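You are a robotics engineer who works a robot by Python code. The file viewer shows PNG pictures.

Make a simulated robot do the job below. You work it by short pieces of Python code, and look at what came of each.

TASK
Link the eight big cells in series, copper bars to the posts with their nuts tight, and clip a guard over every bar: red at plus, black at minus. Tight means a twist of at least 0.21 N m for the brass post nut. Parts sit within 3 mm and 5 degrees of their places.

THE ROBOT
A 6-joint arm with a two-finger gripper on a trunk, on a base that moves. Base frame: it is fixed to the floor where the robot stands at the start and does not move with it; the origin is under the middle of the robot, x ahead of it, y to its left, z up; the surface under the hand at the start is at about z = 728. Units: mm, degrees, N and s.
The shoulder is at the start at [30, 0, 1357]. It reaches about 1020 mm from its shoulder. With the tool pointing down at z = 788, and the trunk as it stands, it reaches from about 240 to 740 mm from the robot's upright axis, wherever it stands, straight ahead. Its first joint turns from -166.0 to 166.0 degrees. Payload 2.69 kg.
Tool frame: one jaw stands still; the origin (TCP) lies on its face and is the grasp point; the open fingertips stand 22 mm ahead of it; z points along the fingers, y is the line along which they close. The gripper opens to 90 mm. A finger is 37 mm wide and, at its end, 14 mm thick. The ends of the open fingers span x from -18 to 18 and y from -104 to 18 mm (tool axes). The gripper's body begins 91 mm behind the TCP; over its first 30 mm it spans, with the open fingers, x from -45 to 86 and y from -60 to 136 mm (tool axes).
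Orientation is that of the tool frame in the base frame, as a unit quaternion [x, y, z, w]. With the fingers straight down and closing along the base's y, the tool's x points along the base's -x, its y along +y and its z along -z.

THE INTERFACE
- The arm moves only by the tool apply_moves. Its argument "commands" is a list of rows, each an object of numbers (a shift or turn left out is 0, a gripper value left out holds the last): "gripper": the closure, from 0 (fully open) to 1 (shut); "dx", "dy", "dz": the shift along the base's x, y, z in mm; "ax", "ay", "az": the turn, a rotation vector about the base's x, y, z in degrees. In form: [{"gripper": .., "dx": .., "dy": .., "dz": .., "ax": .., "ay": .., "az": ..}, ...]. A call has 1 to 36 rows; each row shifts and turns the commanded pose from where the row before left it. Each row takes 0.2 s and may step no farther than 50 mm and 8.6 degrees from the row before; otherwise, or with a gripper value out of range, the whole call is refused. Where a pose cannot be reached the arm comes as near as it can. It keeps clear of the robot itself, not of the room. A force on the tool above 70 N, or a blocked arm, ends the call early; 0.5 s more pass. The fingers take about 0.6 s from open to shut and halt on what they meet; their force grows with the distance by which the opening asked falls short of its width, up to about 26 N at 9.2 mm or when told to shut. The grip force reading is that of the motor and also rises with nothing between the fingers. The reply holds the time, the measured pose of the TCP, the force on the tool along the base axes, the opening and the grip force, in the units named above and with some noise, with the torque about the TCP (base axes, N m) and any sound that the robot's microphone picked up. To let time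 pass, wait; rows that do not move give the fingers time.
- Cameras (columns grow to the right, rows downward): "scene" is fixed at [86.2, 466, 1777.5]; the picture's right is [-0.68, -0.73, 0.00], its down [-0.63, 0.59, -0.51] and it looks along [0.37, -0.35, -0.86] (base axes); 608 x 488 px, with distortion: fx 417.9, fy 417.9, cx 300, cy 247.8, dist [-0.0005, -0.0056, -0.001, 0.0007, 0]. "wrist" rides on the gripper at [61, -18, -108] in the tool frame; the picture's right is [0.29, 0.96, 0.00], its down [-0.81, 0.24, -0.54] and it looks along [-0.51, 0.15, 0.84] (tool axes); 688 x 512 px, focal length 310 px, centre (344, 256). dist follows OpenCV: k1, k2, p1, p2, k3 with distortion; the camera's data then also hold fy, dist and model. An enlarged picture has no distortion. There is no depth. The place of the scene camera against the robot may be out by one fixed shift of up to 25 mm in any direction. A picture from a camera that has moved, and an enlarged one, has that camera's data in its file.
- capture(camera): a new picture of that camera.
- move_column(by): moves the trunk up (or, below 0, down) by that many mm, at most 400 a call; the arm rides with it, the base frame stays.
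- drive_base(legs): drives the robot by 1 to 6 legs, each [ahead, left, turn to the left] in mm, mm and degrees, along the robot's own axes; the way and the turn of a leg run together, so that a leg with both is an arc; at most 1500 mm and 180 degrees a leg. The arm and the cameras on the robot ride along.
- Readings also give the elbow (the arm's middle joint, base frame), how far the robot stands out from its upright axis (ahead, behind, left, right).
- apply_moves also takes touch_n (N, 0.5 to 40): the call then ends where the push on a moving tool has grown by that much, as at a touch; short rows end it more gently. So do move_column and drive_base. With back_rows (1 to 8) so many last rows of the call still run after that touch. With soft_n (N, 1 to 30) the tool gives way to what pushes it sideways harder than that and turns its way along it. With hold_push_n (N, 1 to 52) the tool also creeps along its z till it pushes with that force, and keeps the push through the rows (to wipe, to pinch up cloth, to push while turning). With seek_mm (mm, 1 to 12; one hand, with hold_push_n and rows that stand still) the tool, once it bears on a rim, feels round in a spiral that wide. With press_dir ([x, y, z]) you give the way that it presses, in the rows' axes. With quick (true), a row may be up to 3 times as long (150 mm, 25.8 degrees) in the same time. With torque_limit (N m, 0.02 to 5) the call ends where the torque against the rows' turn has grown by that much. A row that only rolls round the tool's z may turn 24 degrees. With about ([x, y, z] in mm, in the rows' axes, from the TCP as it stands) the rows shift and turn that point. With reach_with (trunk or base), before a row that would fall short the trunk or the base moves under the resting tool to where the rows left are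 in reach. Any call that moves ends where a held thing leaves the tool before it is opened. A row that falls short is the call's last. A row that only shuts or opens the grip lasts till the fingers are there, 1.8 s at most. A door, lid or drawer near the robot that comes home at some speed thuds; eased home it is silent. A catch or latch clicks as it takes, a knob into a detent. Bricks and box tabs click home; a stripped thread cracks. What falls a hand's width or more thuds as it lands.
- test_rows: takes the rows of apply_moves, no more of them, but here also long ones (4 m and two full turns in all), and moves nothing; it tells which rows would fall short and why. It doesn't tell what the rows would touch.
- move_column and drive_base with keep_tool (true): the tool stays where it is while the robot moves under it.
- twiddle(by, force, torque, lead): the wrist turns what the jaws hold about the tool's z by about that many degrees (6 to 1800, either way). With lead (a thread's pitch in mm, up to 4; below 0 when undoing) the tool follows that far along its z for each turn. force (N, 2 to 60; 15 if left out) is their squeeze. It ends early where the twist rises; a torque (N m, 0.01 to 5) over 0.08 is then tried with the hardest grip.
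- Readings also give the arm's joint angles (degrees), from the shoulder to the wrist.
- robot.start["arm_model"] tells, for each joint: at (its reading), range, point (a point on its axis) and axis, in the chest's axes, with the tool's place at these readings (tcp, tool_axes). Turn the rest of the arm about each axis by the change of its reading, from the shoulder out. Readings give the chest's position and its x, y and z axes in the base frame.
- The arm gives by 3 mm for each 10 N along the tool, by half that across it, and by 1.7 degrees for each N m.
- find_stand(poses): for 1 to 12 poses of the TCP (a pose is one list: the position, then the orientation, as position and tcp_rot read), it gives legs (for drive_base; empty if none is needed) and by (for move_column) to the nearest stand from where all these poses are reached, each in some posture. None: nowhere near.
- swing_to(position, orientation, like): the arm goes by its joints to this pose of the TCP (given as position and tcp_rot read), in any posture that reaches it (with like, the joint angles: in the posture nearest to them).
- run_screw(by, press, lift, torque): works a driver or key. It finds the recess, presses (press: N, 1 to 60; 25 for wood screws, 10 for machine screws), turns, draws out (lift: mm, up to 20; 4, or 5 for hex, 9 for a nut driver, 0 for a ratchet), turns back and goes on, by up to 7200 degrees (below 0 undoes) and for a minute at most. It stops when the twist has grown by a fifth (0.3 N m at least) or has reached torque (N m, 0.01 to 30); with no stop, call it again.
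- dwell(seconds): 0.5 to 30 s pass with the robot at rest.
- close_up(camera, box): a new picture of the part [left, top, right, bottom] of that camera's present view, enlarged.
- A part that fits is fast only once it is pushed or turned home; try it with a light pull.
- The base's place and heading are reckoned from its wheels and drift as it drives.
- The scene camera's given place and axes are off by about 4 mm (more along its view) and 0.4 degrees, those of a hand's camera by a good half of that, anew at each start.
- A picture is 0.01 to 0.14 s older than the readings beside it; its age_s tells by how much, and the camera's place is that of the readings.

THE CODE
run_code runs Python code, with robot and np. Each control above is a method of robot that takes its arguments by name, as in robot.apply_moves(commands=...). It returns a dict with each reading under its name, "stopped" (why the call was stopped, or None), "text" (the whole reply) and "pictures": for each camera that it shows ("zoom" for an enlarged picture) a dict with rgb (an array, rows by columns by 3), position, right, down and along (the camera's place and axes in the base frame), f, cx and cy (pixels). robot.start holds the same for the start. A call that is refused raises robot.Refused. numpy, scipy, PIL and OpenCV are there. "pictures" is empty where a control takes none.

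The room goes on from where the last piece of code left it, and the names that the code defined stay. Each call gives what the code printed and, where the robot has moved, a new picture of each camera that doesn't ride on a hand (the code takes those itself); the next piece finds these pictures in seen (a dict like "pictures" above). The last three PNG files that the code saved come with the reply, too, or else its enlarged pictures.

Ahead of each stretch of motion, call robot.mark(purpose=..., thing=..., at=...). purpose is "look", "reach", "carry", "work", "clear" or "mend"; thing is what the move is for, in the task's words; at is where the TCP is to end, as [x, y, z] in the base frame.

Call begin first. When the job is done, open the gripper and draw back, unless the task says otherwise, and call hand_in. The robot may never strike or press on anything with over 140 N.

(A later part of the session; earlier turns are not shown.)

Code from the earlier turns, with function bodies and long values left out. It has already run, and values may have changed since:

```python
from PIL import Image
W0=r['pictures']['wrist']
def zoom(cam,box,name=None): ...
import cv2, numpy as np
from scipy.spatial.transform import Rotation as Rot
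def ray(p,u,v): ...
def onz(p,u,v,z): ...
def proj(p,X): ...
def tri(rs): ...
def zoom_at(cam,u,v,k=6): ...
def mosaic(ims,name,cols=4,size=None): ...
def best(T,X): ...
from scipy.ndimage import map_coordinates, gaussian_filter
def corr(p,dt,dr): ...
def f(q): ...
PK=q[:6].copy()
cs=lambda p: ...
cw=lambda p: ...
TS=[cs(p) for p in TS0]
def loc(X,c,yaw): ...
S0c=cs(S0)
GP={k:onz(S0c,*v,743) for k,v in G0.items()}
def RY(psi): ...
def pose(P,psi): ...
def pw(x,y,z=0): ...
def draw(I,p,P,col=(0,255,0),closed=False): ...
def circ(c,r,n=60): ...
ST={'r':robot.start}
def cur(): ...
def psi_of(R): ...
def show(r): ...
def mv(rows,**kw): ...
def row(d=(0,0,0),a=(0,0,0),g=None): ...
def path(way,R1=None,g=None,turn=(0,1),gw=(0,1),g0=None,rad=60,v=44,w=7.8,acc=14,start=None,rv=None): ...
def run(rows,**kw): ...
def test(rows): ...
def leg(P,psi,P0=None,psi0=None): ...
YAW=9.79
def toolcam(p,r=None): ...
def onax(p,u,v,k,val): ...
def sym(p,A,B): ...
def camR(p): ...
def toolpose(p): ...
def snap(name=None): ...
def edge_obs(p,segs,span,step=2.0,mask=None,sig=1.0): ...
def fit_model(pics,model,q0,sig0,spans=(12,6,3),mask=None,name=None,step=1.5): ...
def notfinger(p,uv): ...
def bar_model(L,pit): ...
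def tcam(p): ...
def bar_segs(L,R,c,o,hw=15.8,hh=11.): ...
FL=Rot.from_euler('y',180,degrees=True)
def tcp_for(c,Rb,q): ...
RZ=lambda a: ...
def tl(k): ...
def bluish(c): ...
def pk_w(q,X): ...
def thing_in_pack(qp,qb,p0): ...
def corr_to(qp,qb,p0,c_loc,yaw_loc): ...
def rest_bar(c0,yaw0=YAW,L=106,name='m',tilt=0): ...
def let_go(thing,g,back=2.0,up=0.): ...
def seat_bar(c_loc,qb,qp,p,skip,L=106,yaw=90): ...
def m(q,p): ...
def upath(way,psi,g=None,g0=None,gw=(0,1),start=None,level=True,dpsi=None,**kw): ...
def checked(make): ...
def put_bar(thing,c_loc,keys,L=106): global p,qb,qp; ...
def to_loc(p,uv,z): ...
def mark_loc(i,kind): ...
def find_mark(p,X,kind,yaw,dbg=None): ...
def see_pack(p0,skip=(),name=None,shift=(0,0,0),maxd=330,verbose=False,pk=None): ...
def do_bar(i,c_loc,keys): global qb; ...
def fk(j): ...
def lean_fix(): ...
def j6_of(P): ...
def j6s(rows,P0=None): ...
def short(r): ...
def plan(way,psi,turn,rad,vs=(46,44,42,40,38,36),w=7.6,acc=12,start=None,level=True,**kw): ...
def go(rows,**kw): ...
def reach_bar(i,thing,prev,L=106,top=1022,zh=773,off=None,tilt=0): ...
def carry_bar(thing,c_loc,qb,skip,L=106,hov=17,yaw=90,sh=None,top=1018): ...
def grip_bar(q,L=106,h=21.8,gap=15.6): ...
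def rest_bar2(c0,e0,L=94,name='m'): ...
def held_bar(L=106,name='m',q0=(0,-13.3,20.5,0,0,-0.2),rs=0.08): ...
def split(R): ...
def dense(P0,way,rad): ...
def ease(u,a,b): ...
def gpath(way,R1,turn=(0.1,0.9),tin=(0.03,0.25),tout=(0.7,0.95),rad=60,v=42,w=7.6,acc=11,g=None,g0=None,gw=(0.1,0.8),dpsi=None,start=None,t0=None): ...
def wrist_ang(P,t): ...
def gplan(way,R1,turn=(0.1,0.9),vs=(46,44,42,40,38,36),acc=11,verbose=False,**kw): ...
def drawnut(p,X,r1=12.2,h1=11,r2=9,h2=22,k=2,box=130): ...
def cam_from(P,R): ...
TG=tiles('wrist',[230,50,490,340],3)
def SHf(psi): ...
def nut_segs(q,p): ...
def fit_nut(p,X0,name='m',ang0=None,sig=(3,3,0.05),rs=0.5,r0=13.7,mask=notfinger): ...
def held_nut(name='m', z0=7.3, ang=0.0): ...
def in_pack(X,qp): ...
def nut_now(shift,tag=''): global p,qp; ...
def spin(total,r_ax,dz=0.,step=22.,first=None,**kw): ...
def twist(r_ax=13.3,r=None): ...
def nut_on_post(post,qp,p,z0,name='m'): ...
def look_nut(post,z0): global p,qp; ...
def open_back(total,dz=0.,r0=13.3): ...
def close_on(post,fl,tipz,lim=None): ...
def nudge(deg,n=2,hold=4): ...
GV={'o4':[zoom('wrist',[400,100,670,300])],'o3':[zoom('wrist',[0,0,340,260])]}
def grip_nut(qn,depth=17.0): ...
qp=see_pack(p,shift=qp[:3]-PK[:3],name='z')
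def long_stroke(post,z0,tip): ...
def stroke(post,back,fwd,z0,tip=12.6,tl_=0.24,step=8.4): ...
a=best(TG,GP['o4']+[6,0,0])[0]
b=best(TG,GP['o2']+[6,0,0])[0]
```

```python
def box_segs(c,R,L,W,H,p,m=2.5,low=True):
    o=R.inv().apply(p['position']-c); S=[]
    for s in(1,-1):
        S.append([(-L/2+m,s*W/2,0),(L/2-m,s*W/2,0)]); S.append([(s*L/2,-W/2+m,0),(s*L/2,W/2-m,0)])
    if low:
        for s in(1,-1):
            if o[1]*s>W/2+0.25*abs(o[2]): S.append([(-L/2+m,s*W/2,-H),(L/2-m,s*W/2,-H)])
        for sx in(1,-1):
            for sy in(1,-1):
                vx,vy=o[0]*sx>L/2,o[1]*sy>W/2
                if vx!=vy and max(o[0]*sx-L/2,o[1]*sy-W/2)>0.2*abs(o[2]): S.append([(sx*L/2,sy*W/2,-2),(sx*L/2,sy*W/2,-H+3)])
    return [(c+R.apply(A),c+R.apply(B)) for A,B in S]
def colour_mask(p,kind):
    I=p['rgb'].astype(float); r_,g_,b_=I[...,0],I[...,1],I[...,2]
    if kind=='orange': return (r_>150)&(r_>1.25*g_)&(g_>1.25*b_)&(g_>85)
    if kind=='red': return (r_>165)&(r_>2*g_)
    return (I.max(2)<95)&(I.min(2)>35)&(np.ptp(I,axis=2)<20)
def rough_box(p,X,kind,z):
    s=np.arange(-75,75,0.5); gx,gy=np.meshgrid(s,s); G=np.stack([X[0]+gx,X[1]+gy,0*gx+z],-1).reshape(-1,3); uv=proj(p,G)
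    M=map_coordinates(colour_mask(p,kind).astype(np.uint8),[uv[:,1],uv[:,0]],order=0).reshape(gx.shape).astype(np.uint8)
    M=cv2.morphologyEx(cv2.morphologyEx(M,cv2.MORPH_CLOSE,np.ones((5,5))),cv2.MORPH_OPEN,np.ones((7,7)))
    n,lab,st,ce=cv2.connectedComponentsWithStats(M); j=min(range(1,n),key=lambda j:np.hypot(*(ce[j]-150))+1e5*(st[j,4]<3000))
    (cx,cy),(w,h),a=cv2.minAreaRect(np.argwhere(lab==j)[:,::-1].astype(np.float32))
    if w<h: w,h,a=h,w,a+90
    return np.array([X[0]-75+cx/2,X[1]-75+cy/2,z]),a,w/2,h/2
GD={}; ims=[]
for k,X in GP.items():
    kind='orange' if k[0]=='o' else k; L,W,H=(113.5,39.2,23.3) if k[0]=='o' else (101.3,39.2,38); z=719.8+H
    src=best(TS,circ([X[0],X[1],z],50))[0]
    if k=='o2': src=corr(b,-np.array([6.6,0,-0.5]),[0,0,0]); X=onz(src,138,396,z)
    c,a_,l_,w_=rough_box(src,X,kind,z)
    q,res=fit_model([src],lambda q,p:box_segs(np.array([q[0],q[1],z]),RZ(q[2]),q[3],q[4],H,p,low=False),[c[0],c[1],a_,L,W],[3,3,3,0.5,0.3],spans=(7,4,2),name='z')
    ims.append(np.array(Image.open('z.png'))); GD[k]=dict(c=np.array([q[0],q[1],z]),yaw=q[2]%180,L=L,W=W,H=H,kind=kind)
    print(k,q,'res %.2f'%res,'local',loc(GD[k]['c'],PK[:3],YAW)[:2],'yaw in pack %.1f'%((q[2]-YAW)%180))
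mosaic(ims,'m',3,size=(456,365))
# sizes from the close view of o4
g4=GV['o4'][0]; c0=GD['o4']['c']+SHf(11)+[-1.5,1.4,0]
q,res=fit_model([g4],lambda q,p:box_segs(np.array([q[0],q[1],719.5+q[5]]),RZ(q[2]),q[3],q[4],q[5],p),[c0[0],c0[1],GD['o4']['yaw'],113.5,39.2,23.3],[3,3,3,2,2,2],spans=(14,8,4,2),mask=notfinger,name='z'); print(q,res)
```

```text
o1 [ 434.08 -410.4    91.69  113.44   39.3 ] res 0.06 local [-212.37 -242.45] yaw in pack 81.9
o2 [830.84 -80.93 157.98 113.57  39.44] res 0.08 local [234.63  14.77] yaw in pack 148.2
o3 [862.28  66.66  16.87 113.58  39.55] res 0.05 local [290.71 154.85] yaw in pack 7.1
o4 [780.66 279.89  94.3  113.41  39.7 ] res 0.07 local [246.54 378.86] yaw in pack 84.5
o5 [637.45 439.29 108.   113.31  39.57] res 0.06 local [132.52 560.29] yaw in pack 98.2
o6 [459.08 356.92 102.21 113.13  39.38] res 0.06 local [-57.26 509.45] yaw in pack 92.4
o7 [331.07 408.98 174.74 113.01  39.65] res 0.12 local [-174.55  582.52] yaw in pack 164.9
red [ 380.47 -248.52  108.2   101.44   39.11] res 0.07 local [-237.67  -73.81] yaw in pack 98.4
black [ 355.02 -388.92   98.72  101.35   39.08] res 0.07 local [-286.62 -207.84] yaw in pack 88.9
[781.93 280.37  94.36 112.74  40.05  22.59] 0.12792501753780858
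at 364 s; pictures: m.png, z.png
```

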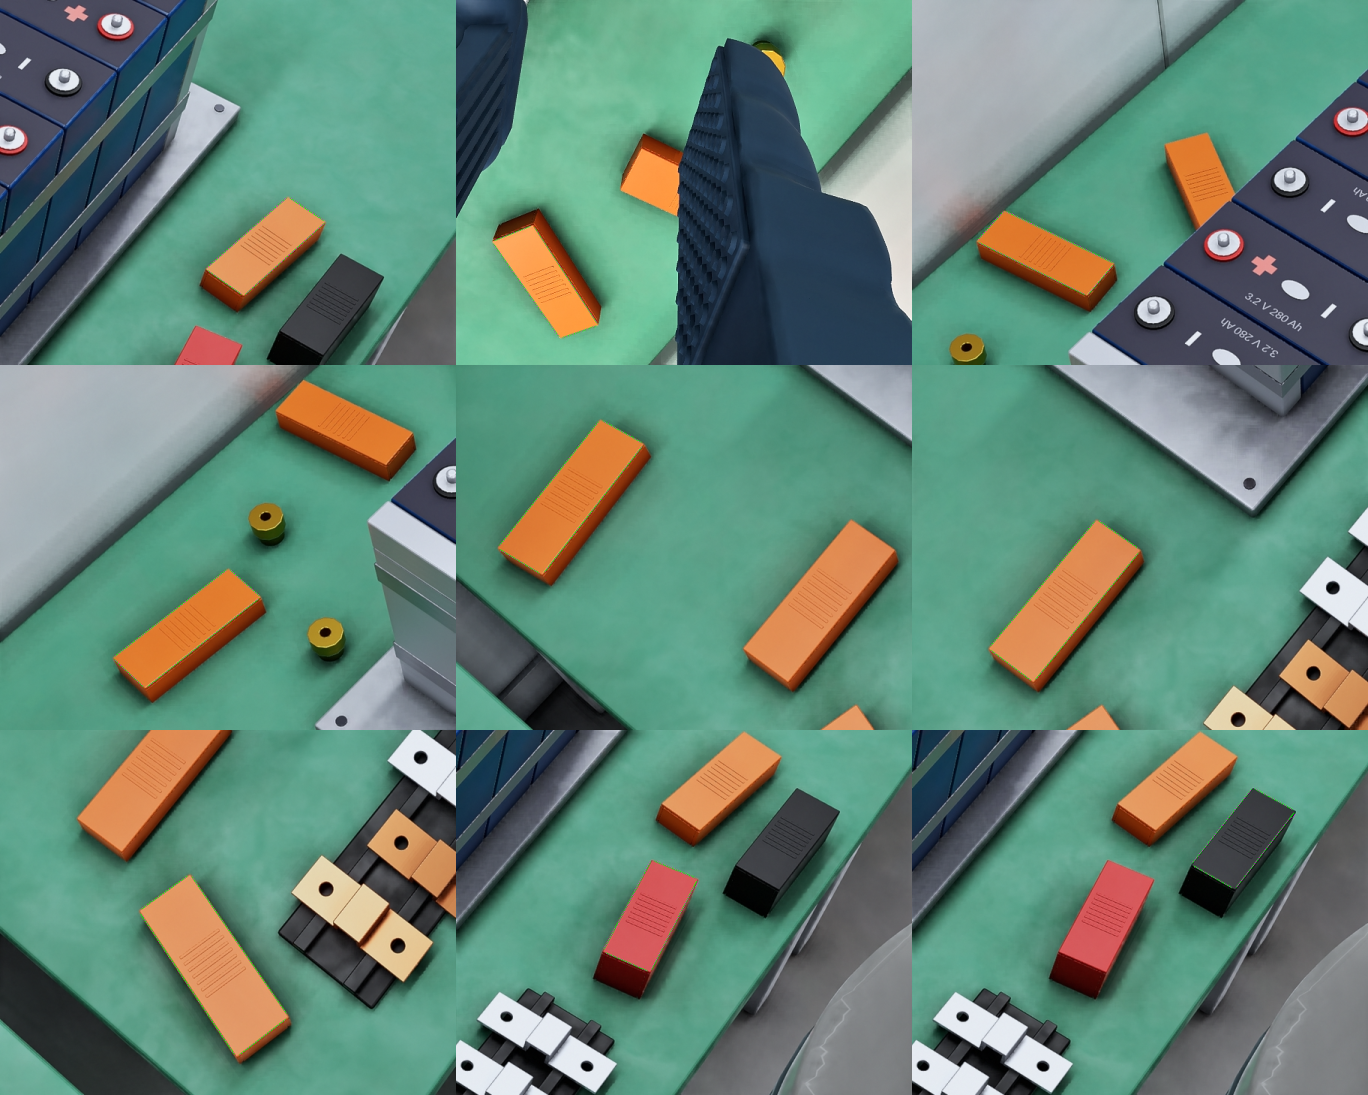

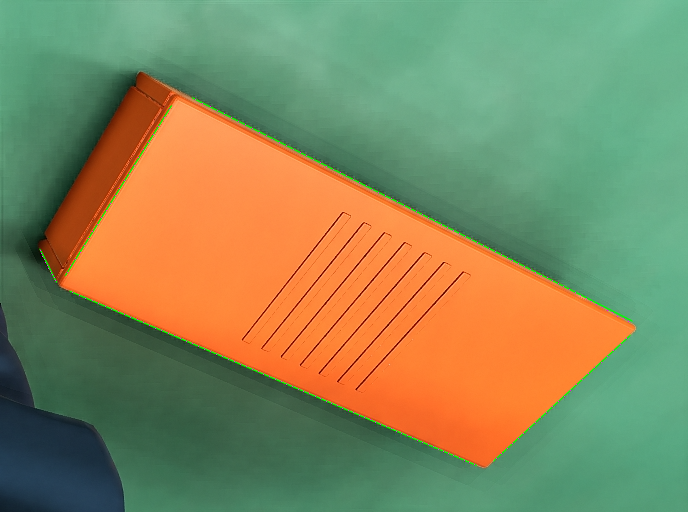

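```python
def hline(p,uv):
    o,d=ray(p,*uv); return np.array([o[0],o[1],0]),np.array([d[0],d[1],0])/np.hypot(*d[:2])
X,e=tri([hline(S0c,(257,115)),hline(S0c,(247,20)),hline(cw(W0),(297,335)),hline(cw(W0),(281,420))]+[(np.array([0,0,0.]),np.array([1,0,0.]))]*0) if False else (None,None)
A=np.zeros((2,2));b_=np.zeros(2)
for o,d in[hline(S0c,(257,115)),hline(S0c,(247,20)),hline(cw(W0),(297,335)),hline(cw(W0),(281,420))]:
    M=np.eye(2)-np.outer(d[:2],d[:2]); A+=M; b_+=M@o[:2]
Xw=np.linalg.solve(A,b_); print('wall seam',loc([*Xw,0],PK[:3],YAW))
NSH=np.array([-1.8,1,0.2]); GG=0.43
def wsh(psi): return SHf(psi)+NSH
def guard_rest(k,psi,name='m'):
    g=GD[k]; c0=g['c']+wsh(psi); p0=ST['p']; uv=proj(p0,[c0+RZ(g['yaw']).apply([sx*g['L']/2,sy*g['W']/2,z]) for sx in(1,-1) for sy in(1,-1) for z in(0,-g['H'])])
    box=[max(0,int(uv[:,0].min()-25)),max(0,int(uv[:,1].min()-20)),min(688,int(uv[:,0].max()+25)),min(512,int(uv[:,1].max()+20))]
    p=zoom('wrist',box)
    q,res=fit_model([p],lambda q,p:box_segs(q[:3],RZ(q[3]),g['L'],39.6,g['H'],p),[*c0,g['yaw']],[3,3,1.5,2],spans=(16,9,5,2.5),mask=notfinger,name=name)
    print(k,'at rest',q,'res %.2f'%res,'off the guess',q[:3]-c0); return q,res
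def hover_pose(k,psi):
    g=GD[k]; R=RY(psi); return g['c']+wsh(psi)+[0,0,24.3+10]+R.apply([0,21.5,0]),R
P0,Rs=cur(); robot.mark(purpose='clear',thing='brass nut for minus',at=[float(P0[0]),float(P0[1]),float(P0[2]+35)])
go([row(g=0.57),row(4.3*Rs.apply([0,1,0])*[1,1,0]+[0,0,2]),row((0,0,12))])
psi=GD['black']['yaw']-180; tgt,R=hover_pose('black',psi); P0,Rs=cur()
robot.mark(purpose='reach',thing='black guard',at=[float(tgt[0]),float(tgt[1]),float(tgt[2]-36)])
rows=gplan([P0+[0,0,32],[tgt[0],tgt[1],1010],tgt],R,turn=(0.06,0.7),tin=(0.03,0.2),rad=(25,90),dpsi=psi+360-psi_of(Rs),w=8.3,g=GG,g0=0.57,gw=(0.15,0.5),verbose=True)
go(rows); p=snap('w'); print(ST['r']['joint angles'])
q,res=guard_rest('black',psi); print(ST['cam'][1].inv().apply(q[:3]-ST['cam'][0]))
```

```text
wall seam [ 385.28 -107.44 -942.57]
t 365.3 P [ 594.7 -472.8  993.6] psi 172.09 zax [0.008, 0.005, -1.0] F [0.0, -0.6, 0.5] T [0.04, -0.02, 0.0] w 38.1 gf 0.1 stop None {}
rows 20 j6 margin 9.0
[[51.  52.2 52.3 49.7 47.2 45.  43.1 41.4 39.7 38.  36.2 34.1 31.6 28.6 25.3 21.7 17.1 13.4 10.9  9.4  8.7]
 [ 0.6  0.6  0.4  0.2  0.   0.   0.   0.   0.   0.   0.   0.   0.   0.   0.   0.   0.   0.   0.   0.   0. ]]
t 369.6 P [ 382.4 -384.1  792.3] psi -81.40 zax [0.008, 0.001, -1.0] F [-0.2, -0.5, -0.5] T [0.02, 0.02, 0.02] w 51.1 gf 0.0 stop None {}
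cam-derived [ 380.73 -384.54  791.85] psi -81.56 zax [0.0072, 0.0024, -1.0] reading-cam [1.67 0.44 0.45]
[61.3, 56.9, 0.0, 114.0, 2.3, 8.8, 17.7]
black at rest [ 358.3  -389.05  757.89   98.82] res 0.30 off the guess [-2.16 -0.43  0.19]
[ -1.22 -23.1   33.79]
at 370 s; pictures: scene, w.png, m.png
```

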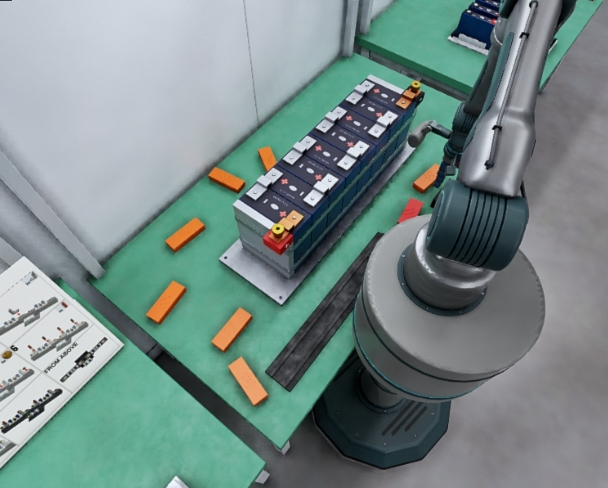

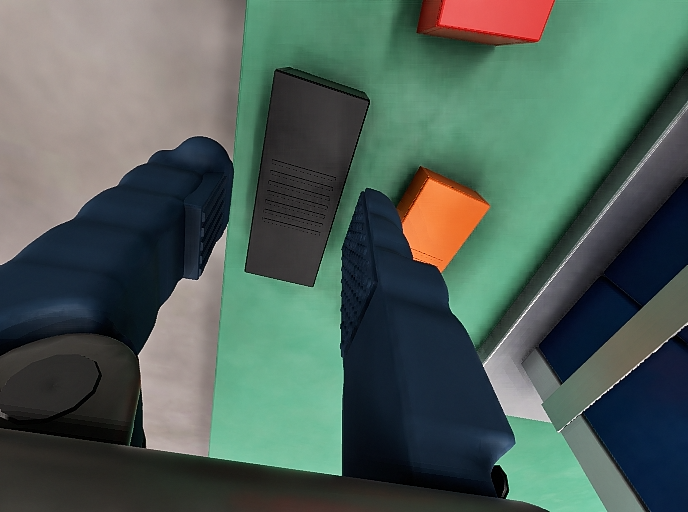

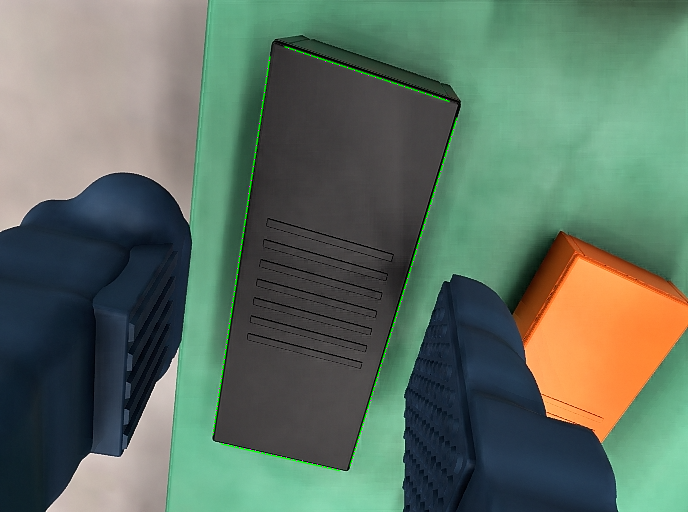

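```python
def held_guard(k,q0,name='m',rs=0.4):
    g=GD[k]; p=tcam(zoom('wrist',[190,20,480,370]))
    def m(q,p): return box_segs(np.array(q[:3]),FL*Rot.from_euler('ZYX',q[3:6],degrees=True),g['L'],39.6,g['H'],p,low=False)
    q,res=fit_model([p],m,np.array(q0,float),[3,2,1.0,2,1.0,rs],spans=(16,9,5,2.5),mask=notfinger,name=name)
    print('guard in tool',q,'res %.2f'%res); return q
def grip_guard(k,q,depth):
    Pt,Rt=ST['cam']; psi=psi_of(Rt); da=(q[3]-psi+90)%180-90; R=RY(psi+da); y=R.apply([0,1,0])
    d=q[:3]-R.apply([1.0,-19.6,24.3-depth])-Pt; a=np.array([0,0,da]); print(d,round(da,2))
    go([row(d*[0.7,0.7,0.25],a*0.7),row(d*[0.3,0.3,0.45],a*0.3),row(d*[0,0,0.3]),row(-2.0*y,g=0.5),row(g=1.0),row(g=1.0)]); snap('w')
    Pt,Rt=ST['cam']; z=Pt[2]-q[2]; print('top by height %.1f'%z)
    return held_guard(k,[1.0,-17.3,z,0,0,0])
qg=grip_guard('black',q,29)
```

```text
[ -2.91  -2.5  -38.66] 0.39
t 371.4 P [ 378.1 -386.6  752.9] psi -80.92 zax [0.006, 0.0, -1.0] F [0.8, 0.2, 0.2] T [-0.01, 0.01, 0.0] w 38.9 gf 25.9 stop None {}
cam-derived [ 377.08 -386.47  752.63] psi -80.97 zax [0.0077, 0.0032, -1.0] reading-cam [ 1.02 -0.13  0.27]
top by height -5.3
guard in tool [  0.52 -17.08  -5.22   0.15   0.19  -0.26] res 0.18
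at 371 s; pictures: scene, w.png, m.png
```

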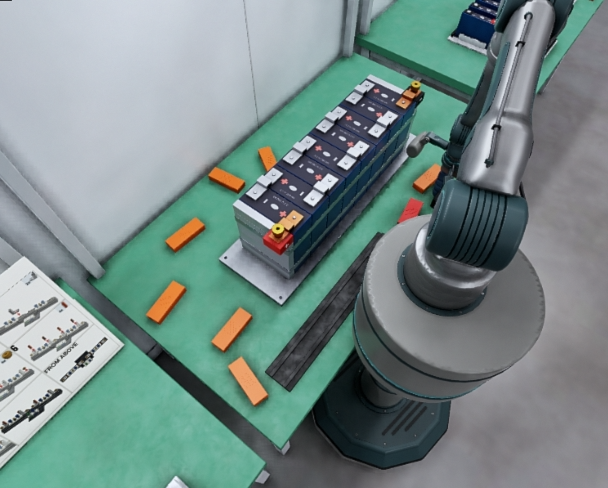

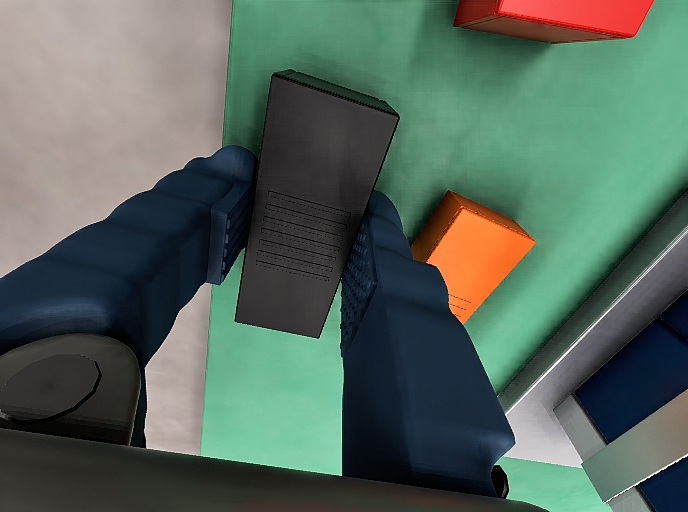

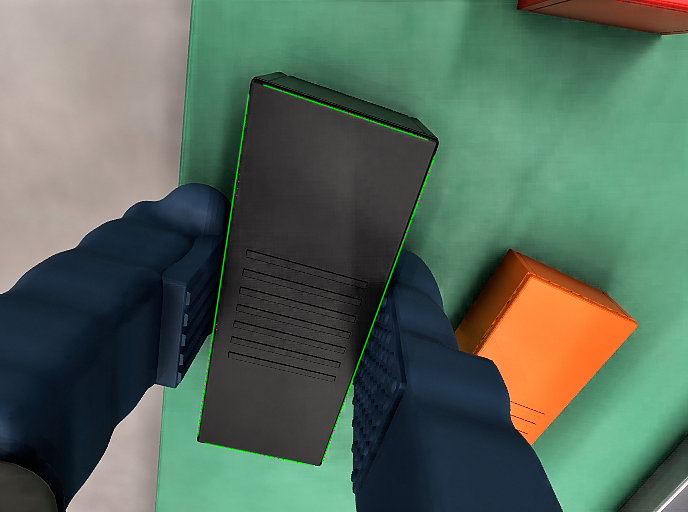

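```python
SPOT={'minus':(-61.5,-282,94),'plus':(-61.5,282,94),'67':(-61.5,-144,106),'45':(-61.5,0,106),'23':(-61.5,144,106),'12':(61.5,216,106),'34':(61.5,72,106),'56':(61.5,-72,106),'78':(61.5,-216,106)}
BP={}; ims=[]
for k,(x,y_,L) in SPOT.items():
    X=pw(x,y_,3); u,v=proj(S0c,X); pz=cs(zoom_at('scene',u,v,9))
    def m(q,p):
        R=RZ(YAW+90+q[2]); c=pw(q[0],q[1],3); o=R.inv().apply(p['position']-c); hw=15.9; S=[]
        for sy in(1,-1):
            S.append([(-9,sy*hw,11),(9,sy*hw,11)] if o[1]*sy<0 else [(-9,sy*hw,11),(9,sy*hw,11)])
        for sx in(1,-1):
            if L==94 and sx*np.sign(y_)>0: continue
            S.append([(sx*L/2,-hw+2,0),(sx*L/2,hw-2,0)])
            for sy in(1,-1): S.append([(sx*(24 if o[0]*sx<0 else 15),sy*hw,0),(sx*(L/2-2),sy*hw,0)])
        return [(c+R.apply(A),c+R.apply(B)) for A,B in S]
    q,res=fit_model([pz],m,[x,y_,0],[0.7,0.7,0.7],spans=(4,3,2),name='z'); BP[k]=q; print(k,q-[x,y_,0],round(res,2)); ims.append(np.array(Image.open('z.png')))
mosaic(ims,'m',3,size=(456,365))
```

```text
minus [-0.72  0.67  0.16] 0.23
plus [ 0.15  0.69 -0.04] 0.42
67 [ 0.49 -0.11 -0.01] 0.26
45 [ 0.33  0.77 -0.02] 0.27
23 [-0.01  0.73  0.2 ] 0.31
12 [ 0.36 -0.49 -0.08] 0.1
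34 [ 0.32 -0.13 -0.03] 0.11
56 [ 0.33 -0.17 -0.02] 0.1
78 [-0.22  0.41 -0.17] 0.08
at 371 s; pictures: z.png, m.png
```

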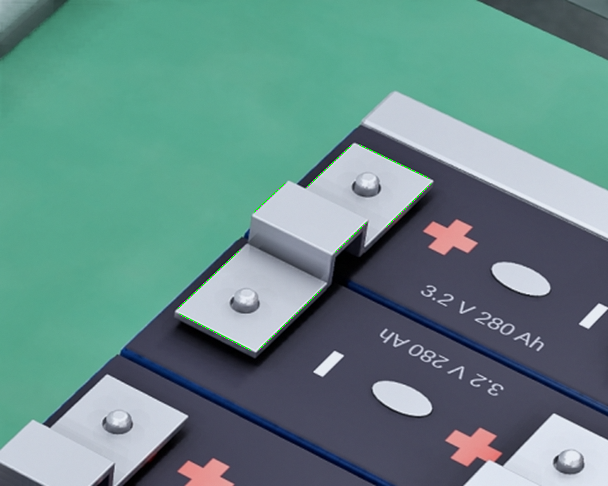

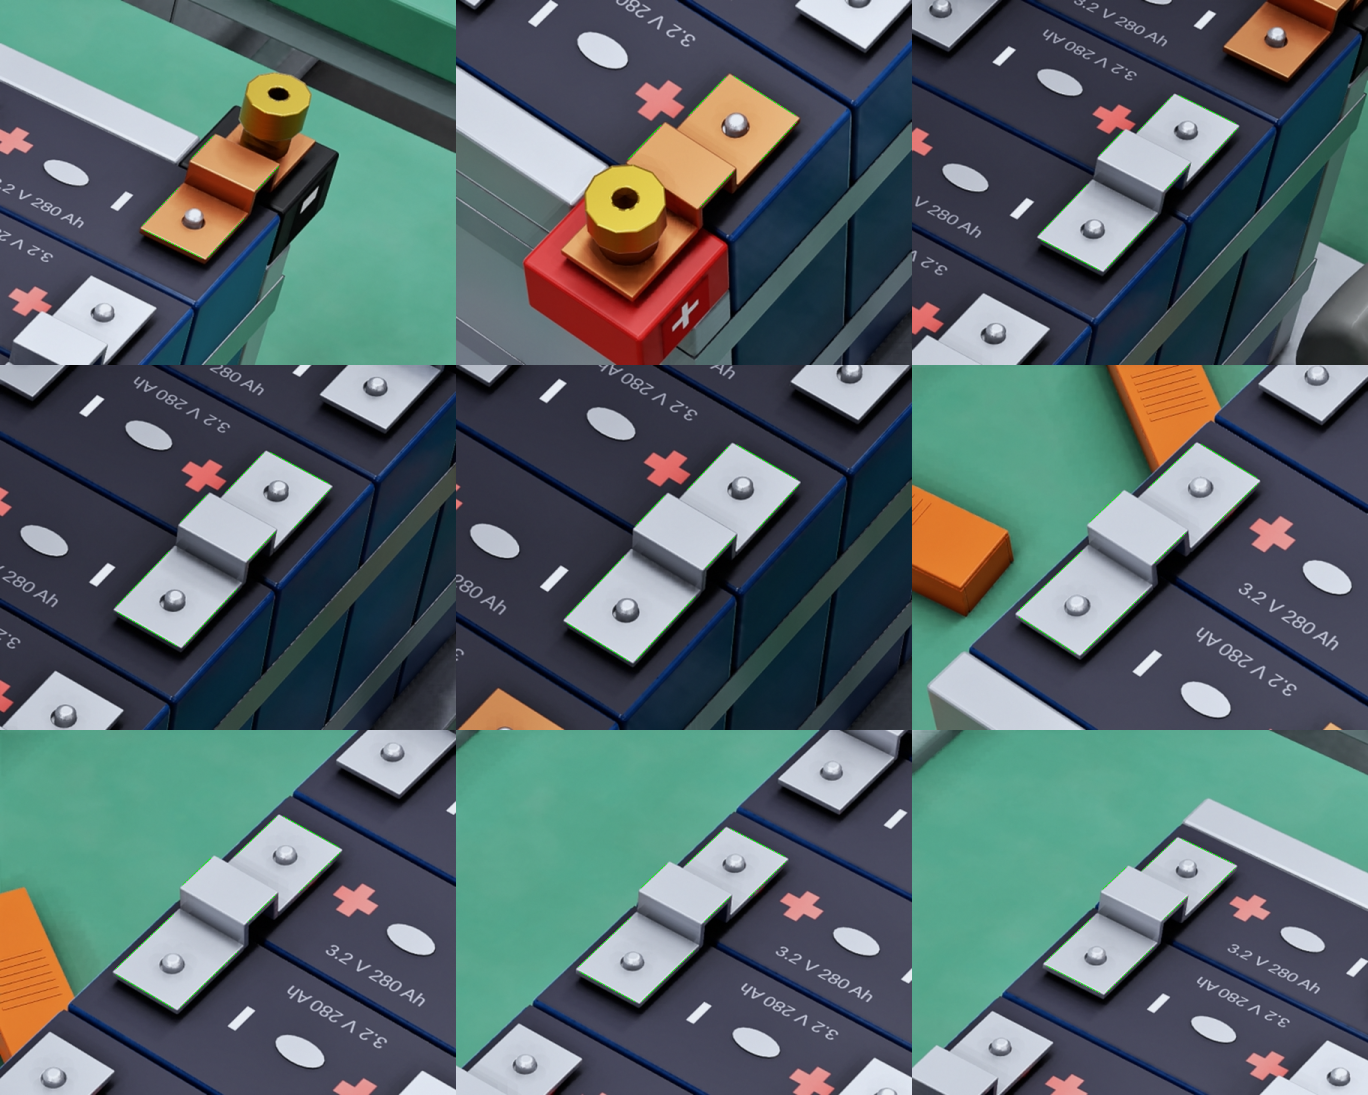

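```python
def carry_guard(k,spot,qg,yaw,way_fn,hov,turn=(0.3,0.9),rad=(80,22),dpsi=None,thing=None,**kw):
    global p,qp
    g=GD[k]; c_loc=BP[spot][:2]; psi=YAW+yaw
    P,R=tcp_for(pw(*c_loc,hov+g['H'])+wsh(psi),RZ(psi),qg)
    if np.linalg.norm(split(R)[0])<1.5: R=RY(psi-qg[3]); P=pw(*c_loc,hov+g['H'])+wsh(psi)-R.apply(qg[:3])
    P0,Rs=cur(); robot.mark(purpose='carry',thing=thing,at=[float(P[0]),float(P[1]),float(P[2]-hov-4)])
    rows=gplan(way_fn(P0,P),R,turn=turn,rad=rad,dpsi=dpsi,**kw); r=run(rows); p=snap('w'); print(r['joint angles']); assert not r['stopped'] and not short(r),r['text']
    q2=held_guard(k,qg); qp=see_pack(p,shift=wsh(psi)); qp=see_pack(p,shift=qp[:3]-PK[:3]); c,e=thing_in_pack(qp,q2,p); print('in pack',c,e,'off',c[:2]-c_loc); return q2
qg0=qg.copy()
qg=carry_guard('black','minus',qg,-90,lambda P0,P:[[P0[0],P0[1],1034],[P[0],P[1],1034],P],37,thing='black guard',tin=(0.05,0.3))
```

```text
rows 15 j6 margin 9.0
t 374.8 P [ 611.3 -420.9 1012.2] psi -80.51 zax [-0.002, 0.001, -1.0] F [-0.3, -0.9, -1.0] T [-0.02, 0.0, 0.01] w 38.9 gf 25.7 stop None {}
cam-derived [ 609.73 -423.46 1011.18] psi -80.63 zax [-0.0005, 0.0019, -1.0] reading-cam [1.57 2.56 1.02]
[44.4, 45.4, 0.0, 84.6, -0.1, 49.8, 36.1]
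guard in tool [  0.49 -17.09  -5.14   0.17   0.01  -0.37] res 0.14
pack [ 606.49 -136.99  941.96    9.77    0.01    0.02] chi 0.14 ['x8', 'v8']
pack [ 606.46 -137.03  941.77    9.79    0.      0.01] chi 0.03 ['x8', 'v8']
in pack [ -62.58 -282.19   74.6 ] [-90.25   0.11  -0.38] off [-0.35 -0.86]
at 375 s; pictures: scene, w.png, m.png
```

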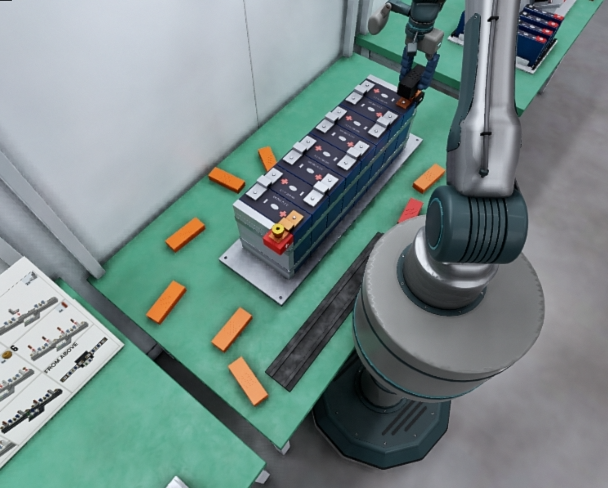

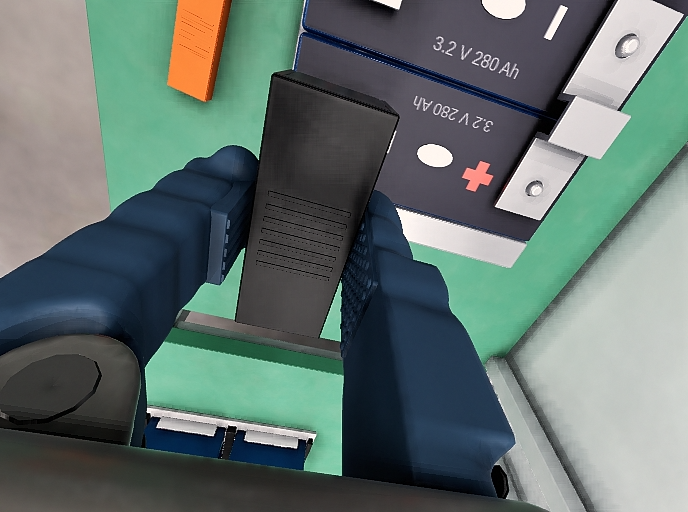

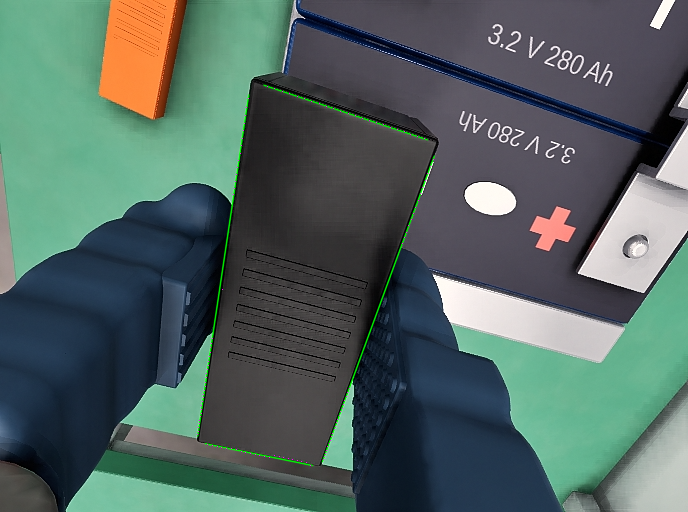

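```python
def where_guard(k,spot,tag='',refit=True):
    global p,qp,qg
    p=snap('w')
    if refit: qg=held_guard(k,qg)
    qp=see_pack(p,shift=qp[:3]-PK[:3]); c,e=thing_in_pack(qp,qg,p); print(tag,'in pack',c,e,'off',c[:2]-BP[spot][:2],'bottom %.1f'%(c[2]-GD[k]['H'])); return c,e
def down_rows(d,a,steps):
    s=np.array(steps,float); s=s/s.sum()*d[2]
    return [row([d[0]*0.7,d[1]*0.7,s[0]],np.array(a)*0.7),row([d[0]*0.3,d[1]*0.3,s[1]],np.array(a)*0.3)]+[row((0,0,x)) for x in s[2:]]
d,a=corr_to(qp,qg,p,[*BP['minus'][:2],38+17],-90); print(d,a)
r=mv(down_rows(d,[0,0,a[2]],[3,4,5,5,3]),touch_n=5); c,e=where_guard('black','minus')
assert not r['stopped']
d,a=corr_to(qp,qg,p,[*BP['minus'][:2],38-4.5],-90); print(d,a)
r=mv(down_rows(d,[0,0,a[2]],[1,2,3,3,3,2.5,2,2,1.5,1.5]),touch_n=5); print(r['text']); c,e=where_guard('black','minus')
zoom('scene',[385,62,440,117],'z')
```

```text
[  0.23   0.98 -19.48] [-0.05 -0.39  0.25]
t 376.2 P [ 609.8 -420.2  993.6] psi -80.02 zax [-0.002, 0.001, -1.0] F [-0.4, 0.6, -0.5] T [-0.02, 0.0, 0.0] w 38.9 gf 25.7 stop None {}
cam-derived [ 608.99 -420.55  992.13] psi -80.19 zax [-0.0022, 0.0036, -1.0] reading-cam [0.81 0.35 1.47]
guard in tool [  0.51 -17.07  -5.18   0.15   0.17  -0.48] res 0.15
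pack [ 605.83 -135.64  942.16    9.82    0.01   -0.02] chi 0.12 ['m7', 'x8', 'm8', 'v8']
 in pack [ -62.55 -280.8    55.08] [-89.86   0.41  -0.55] off [-0.33  0.53] bottom 17.1
[  0.47  -0.55 -21.41] [-0.31 -0.62 -0.14]
t 378.5 P [ 612.  -420.5  972.4] psi -80.02 zax [0.0, 0.0, -1.0] F [1.2, -1.9, 3.2] T [-0.03, -0.14, -0.03] w 39.3 gf 25.5 stop None {'heard': 'snap'}
t: 378.5
position: [612.0, -420.5, 972.4]
tcp_rot: [0.643, 0.766, 0.0, 0.0]
wrist_force: [1.2, -1.9, 3.2]
wrist_torque: [-0.03, -0.14, -0.03]
grip_width: 39.3
gripper_force: 25.5
joint angles: [44.4, 48.8, 0.0, 85.0, 0.0, 45.9, 35.6]
elbow: [392.2, -212.1, 1443.9]
joints allow a turn about the tool's z of: [130.0, -200.0]
trunk travel left (down, up): [-276.0, 264.0]
robot x, y, heading: [128.7, 20.5, -0.1]
stands out: [632.0, 270.0, 270.0, 505.0]
chest position: [131.8, 20.4, 1206.6]
chest axes: [[1.0, -0.0008, -0.0028], [0.0008, 1.0, 0.0023], [0.0028, -0.0023, 1.0]]
heard: snap
cam-derived [ 610.95 -420.81  972.69] psi -80.04 zax [0.0007, 0.0006, -1.0] reading-cam [ 1.05  0.31 -0.29]
guard in tool [  0.36 -17.22  -4.28   0.37  -0.72  -0.45] res 0.21
pack [ 606.41 -134.97  942.61    9.9     0.01   -0.02] chi 0.14 ['x8', 'm8', 'v8']
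 in pack [ -61.92 -282.03   34.24] [-89.58  -0.68  -0.4 ] off [ 0.3 -0.7] bottom -3.8
at 378 s; pictures: scene, w.png, m.png, z.png
```

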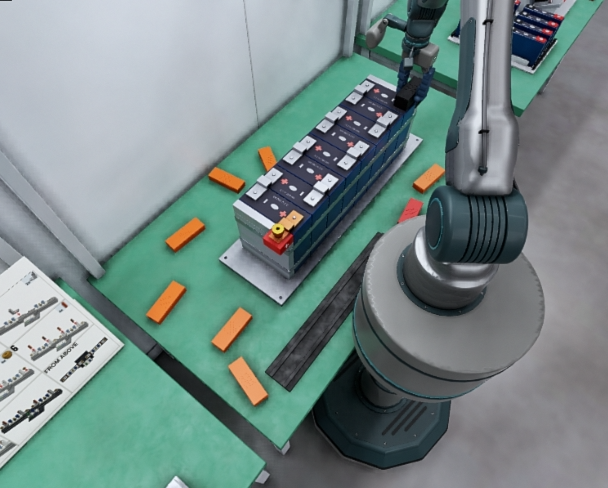

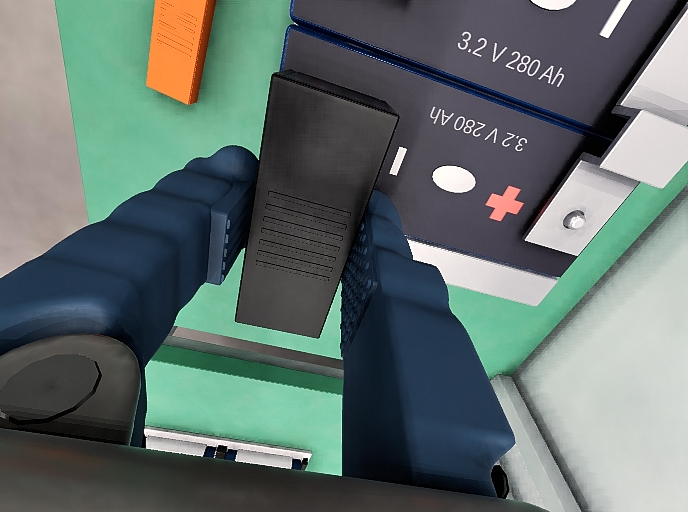

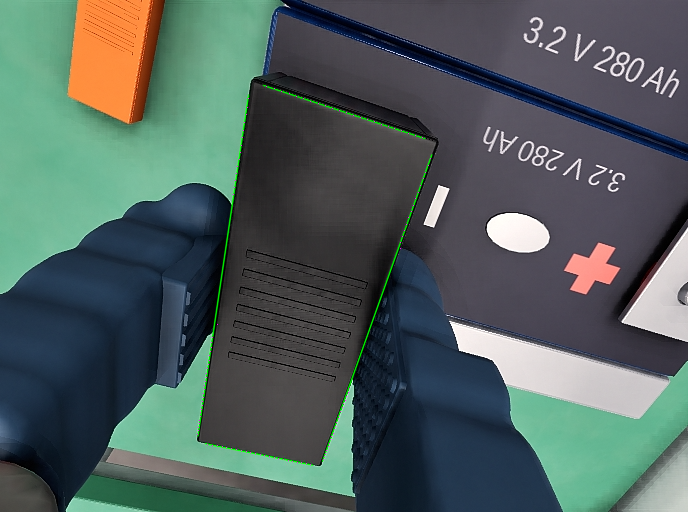

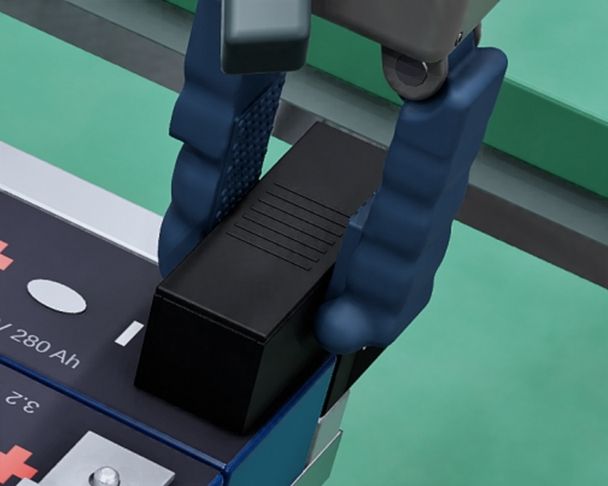

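```python
P0,Rs=cur(); robot.mark(purpose='work',thing='black guard',at=[float(x) for x in P0])
r=mv([row((0,0,-1.2)),row(),row()]); print(r.get('mean force'))
r=mv([row((0,0,1.6)),row((0,0,1.4)),row(),row(),row()]); print(r.get('mean force'))
c,e=where_guard('black','minus')
```

```text
t 379.1 P [ 611.5 -421.3  971.9] psi -80.02 zax [0.004, 0.002, -1.0] F [0.9, -1.2, 5.3] T [0.05, -0.18, 0.03] w 38.9 gf 26.1 stop None {}
[1.43, -1.69, 5.55]
t 380.2 P [ 611.5 -421.3  971.9] psi -80.02 zax [0.004, 0.002, -1.0] F [0.8, -0.2, -0.3] T [0.01, -0.23, -0.01] w 38.9 gf 25.2 stop None {}
[0.88, -1.62, -0.75]
cam-derived [ 610.08 -420.75  972.64] psi -80.03 zax [0.0054, 0.0038, -1.0] reading-cam [ 1.42 -0.55 -0.74]
guard in tool [  0.34 -17.22  -4.23   0.36  -0.78  -0.41] res 0.26
pack [ 605.26 -134.43  943.24    9.86    0.01   -0.02] chi 0.17 ['x8', 'm8', 'v8']
 in pack [ -61.56 -282.64   33.39] [-89.54  -0.6   -0.05] off [ 0.66 -1.31] bottom -4.6
at 380 s; pictures: scene, w.png, m.png
```

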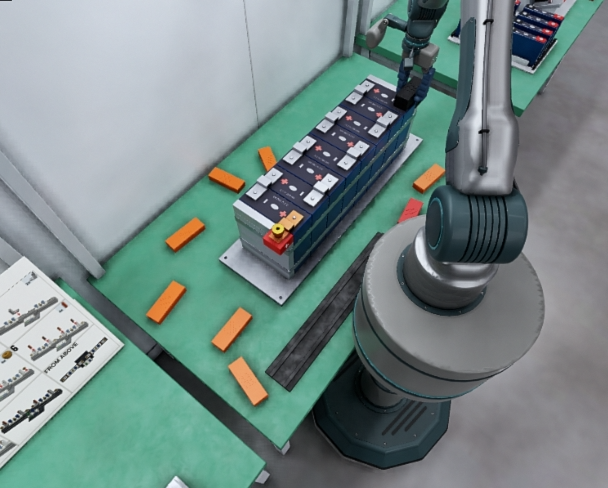

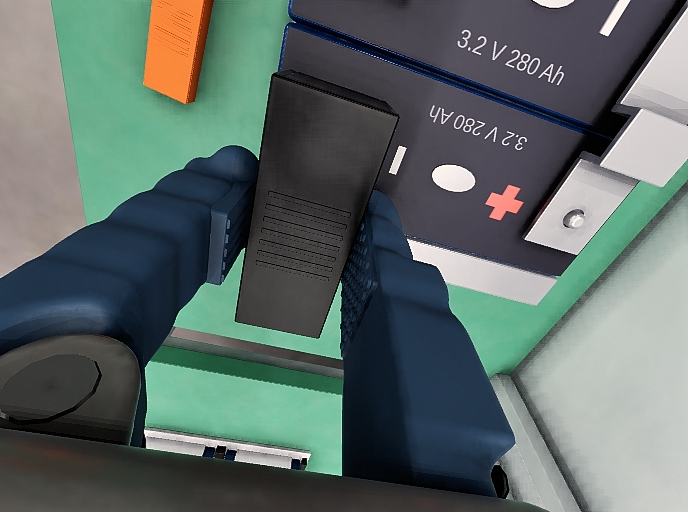

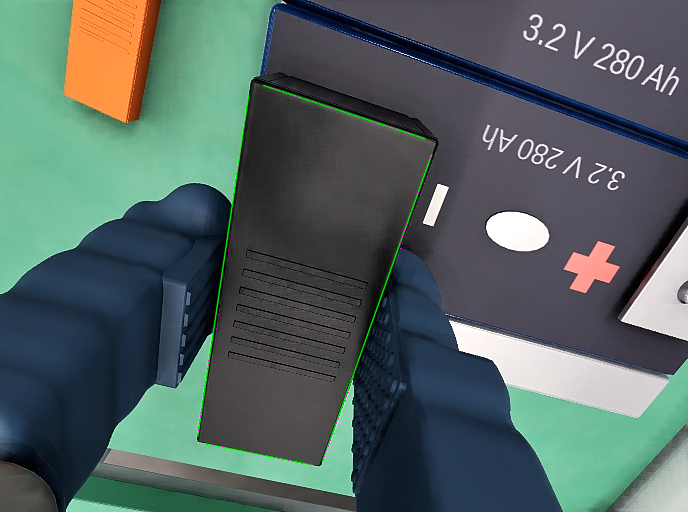

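```python
r=mv([row((0,0,1.6)),row(),row(),row()]); print(r.get('mean force'))
c,e=where_guard('black','minus')
```

```text
t 381.1 P [ 611.5 -421.3  971.9] psi -80.02 zax [0.004, 0.002, -1.0] F [1.6, -2.0, -7.2] T [0.01, -0.25, 0.0] w 38.9 gf 25.7 stop None {}
[1.04, -2.07, -6.48]
cam-derived [ 610.1  -420.74  972.64] psi -80.03 zax [0.0056, 0.0039, -1.0] reading-cam [ 1.4  -0.56 -0.74]
guard in tool [  0.31 -17.23  -4.2    0.36  -0.79  -0.38] res 0.22
pack [ 605.37 -134.43  943.28    9.85    0.02    0.  ] chi 0.13 ['x8', 'm8', 'v8']
 in pack [ -61.61 -282.63   33.45] [-89.53  -0.63  -0.01] off [ 0.61 -1.29] bottom -4.6
at 381 s; pictures: scene, w.png, m.png
```

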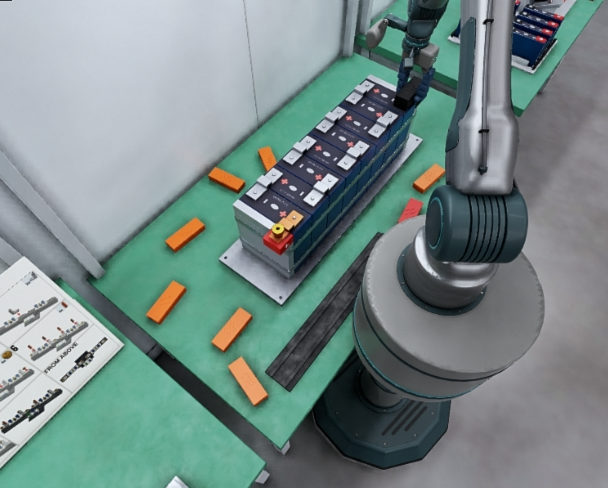

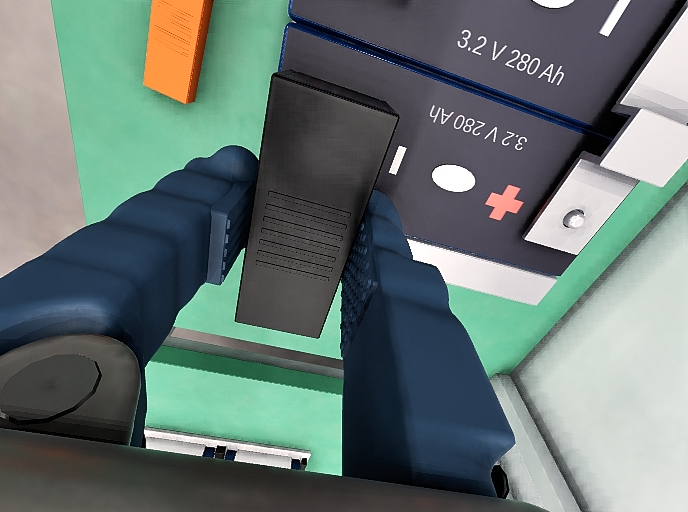

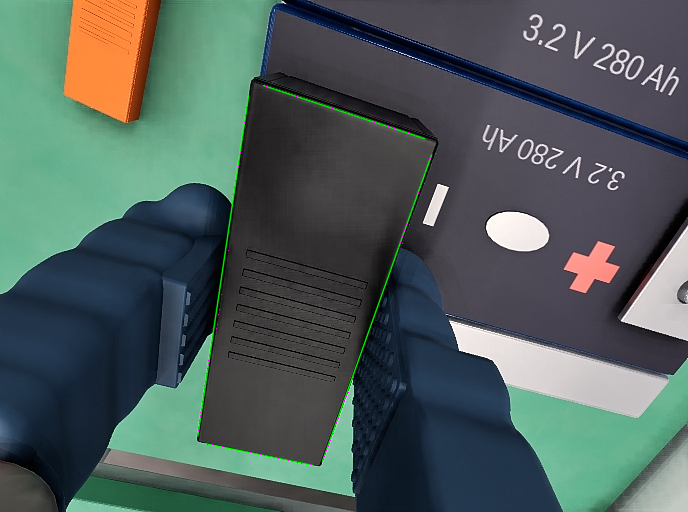

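```python
def leave_guard(thing,up):
    P0,Rs=cur(); robot.mark(purpose='clear',thing=thing,at=[float(P0[0]),float(P0[1]),float(P0[2]+up+20)])
    go([row(g=GG),row(3.0*Rs.apply([0,1,0])*[1,1,0]+[0,0,2]),row((0,0,up*0.45)),row((0,0,up*0.55))])
def reach_guard(k,psi,way_fn,thing,turn=(0.05,0.7),rad=(25,90),dpsi=None,w=8.3,**kw):
    global p
    tgt,R=hover_pose(k,psi); P0,Rs=cur()
    robot.mark(purpose='reach',thing=thing,at=[float(tgt[0]),float(tgt[1]),float(tgt[2]-30)])
    rows=gplan(way_fn(P0,tgt),R,turn=turn,tin=(0.02,0.2),rad=rad,dpsi=dpsi,w=w,verbose=True,**kw)
    go(rows); p=snap('w'); print(ST['r']['joint angles'])
    q,res=guard_rest(k,psi); print('in tool',ST['cam'][1].inv().apply(q[:3]-ST['cam'][0])); assert res<0.5 and np.linalg.norm(q[:3]-GD[k]['c']-wsh(psi))<6; return q
leave_guard('black guard',26)
psi=GD['o1']['yaw']
q=reach_guard('o1',psi,lambda P0,T:[P0+[0,0,28],[T[0],T[1],1015],T],'orange guard 1',turn=(0.02,0.68),dpsi=psi-psi_of(cur()[1]))
qg=grip_guard('o1',q,19.5)
```

```text
t 383.4 P [ 613.3 -419.8 1001.9] psi -80.02 zax [-0.003, -0.003, -1.0] F [-0.6, 0.2, 0.0] T [0.02, -0.02, 0.0] w 50.8 gf 0.1 stop None {}
rows 27 j6 margin 9.0
[[48.6 49.6 50.2 49.5 48.1 46.9 45.8 44.8 43.8 42.9 42.1 41.2 40.3 39.3 38.1 36.9 35.5 34.  32.4 30.7 28.9 27.  25.  21.  17.6 15.3 14.  13.3]
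 [-0.2 -0.2 -0.2 -0.1 -0.1 -0.  -0.   0.   0.   0.   0.   0.   0.   0.   0.   0.   0.   0.   0.   0.   0.   0.   0.   0.   0.   0.   0.   0. ]]
t 389.3 P [ 414.1 -412.9  777.7] psi 91.46 zax [-0.004, 0.001, -1.0] F [-0.1, -1.2, -0.1] T [-0.01, 0.01, 0.04] w 50.8 gf 0.0 stop None {}
cam-derived [ 413.31 -412.88  779.39] psi 91.31 zax [-0.0037, -0.0014, -1.0] reading-cam [ 0.79 -0.02 -1.69]
[59.5, 60.6, 0.0, 105.4, -0.3, 14.0, -150.7]
o1 at rest [ 434.49 -414.78  743.17   91.77] res 0.07 off the guess [-0.18 -1.78  0.17]
in tool [  2.35 -21.27  36.14]
[  1.56  -1.51 -31.42] 0.46
t 391.2 P [ 416.7 -415.1  746.2] psi 92.11 zax [-0.001, 0.001, -1.0] F [-0.4, -0.2, 1.1] T [-0.03, -0.02, 0.02] w 38.5 gf 25.9 stop None {}
cam-derived [ 416.2  -414.42  746.74] psi 91.89 zax [-0.0046, -0.0009, -1.0] reading-cam [ 0.5  -0.68 -0.54]
top by height 3.6
guard in tool [  1.05 -17.11   4.49  -0.12  -0.35  -0.01] res 0.11
at 391 s; pictures: scene, w.png, m.png
```

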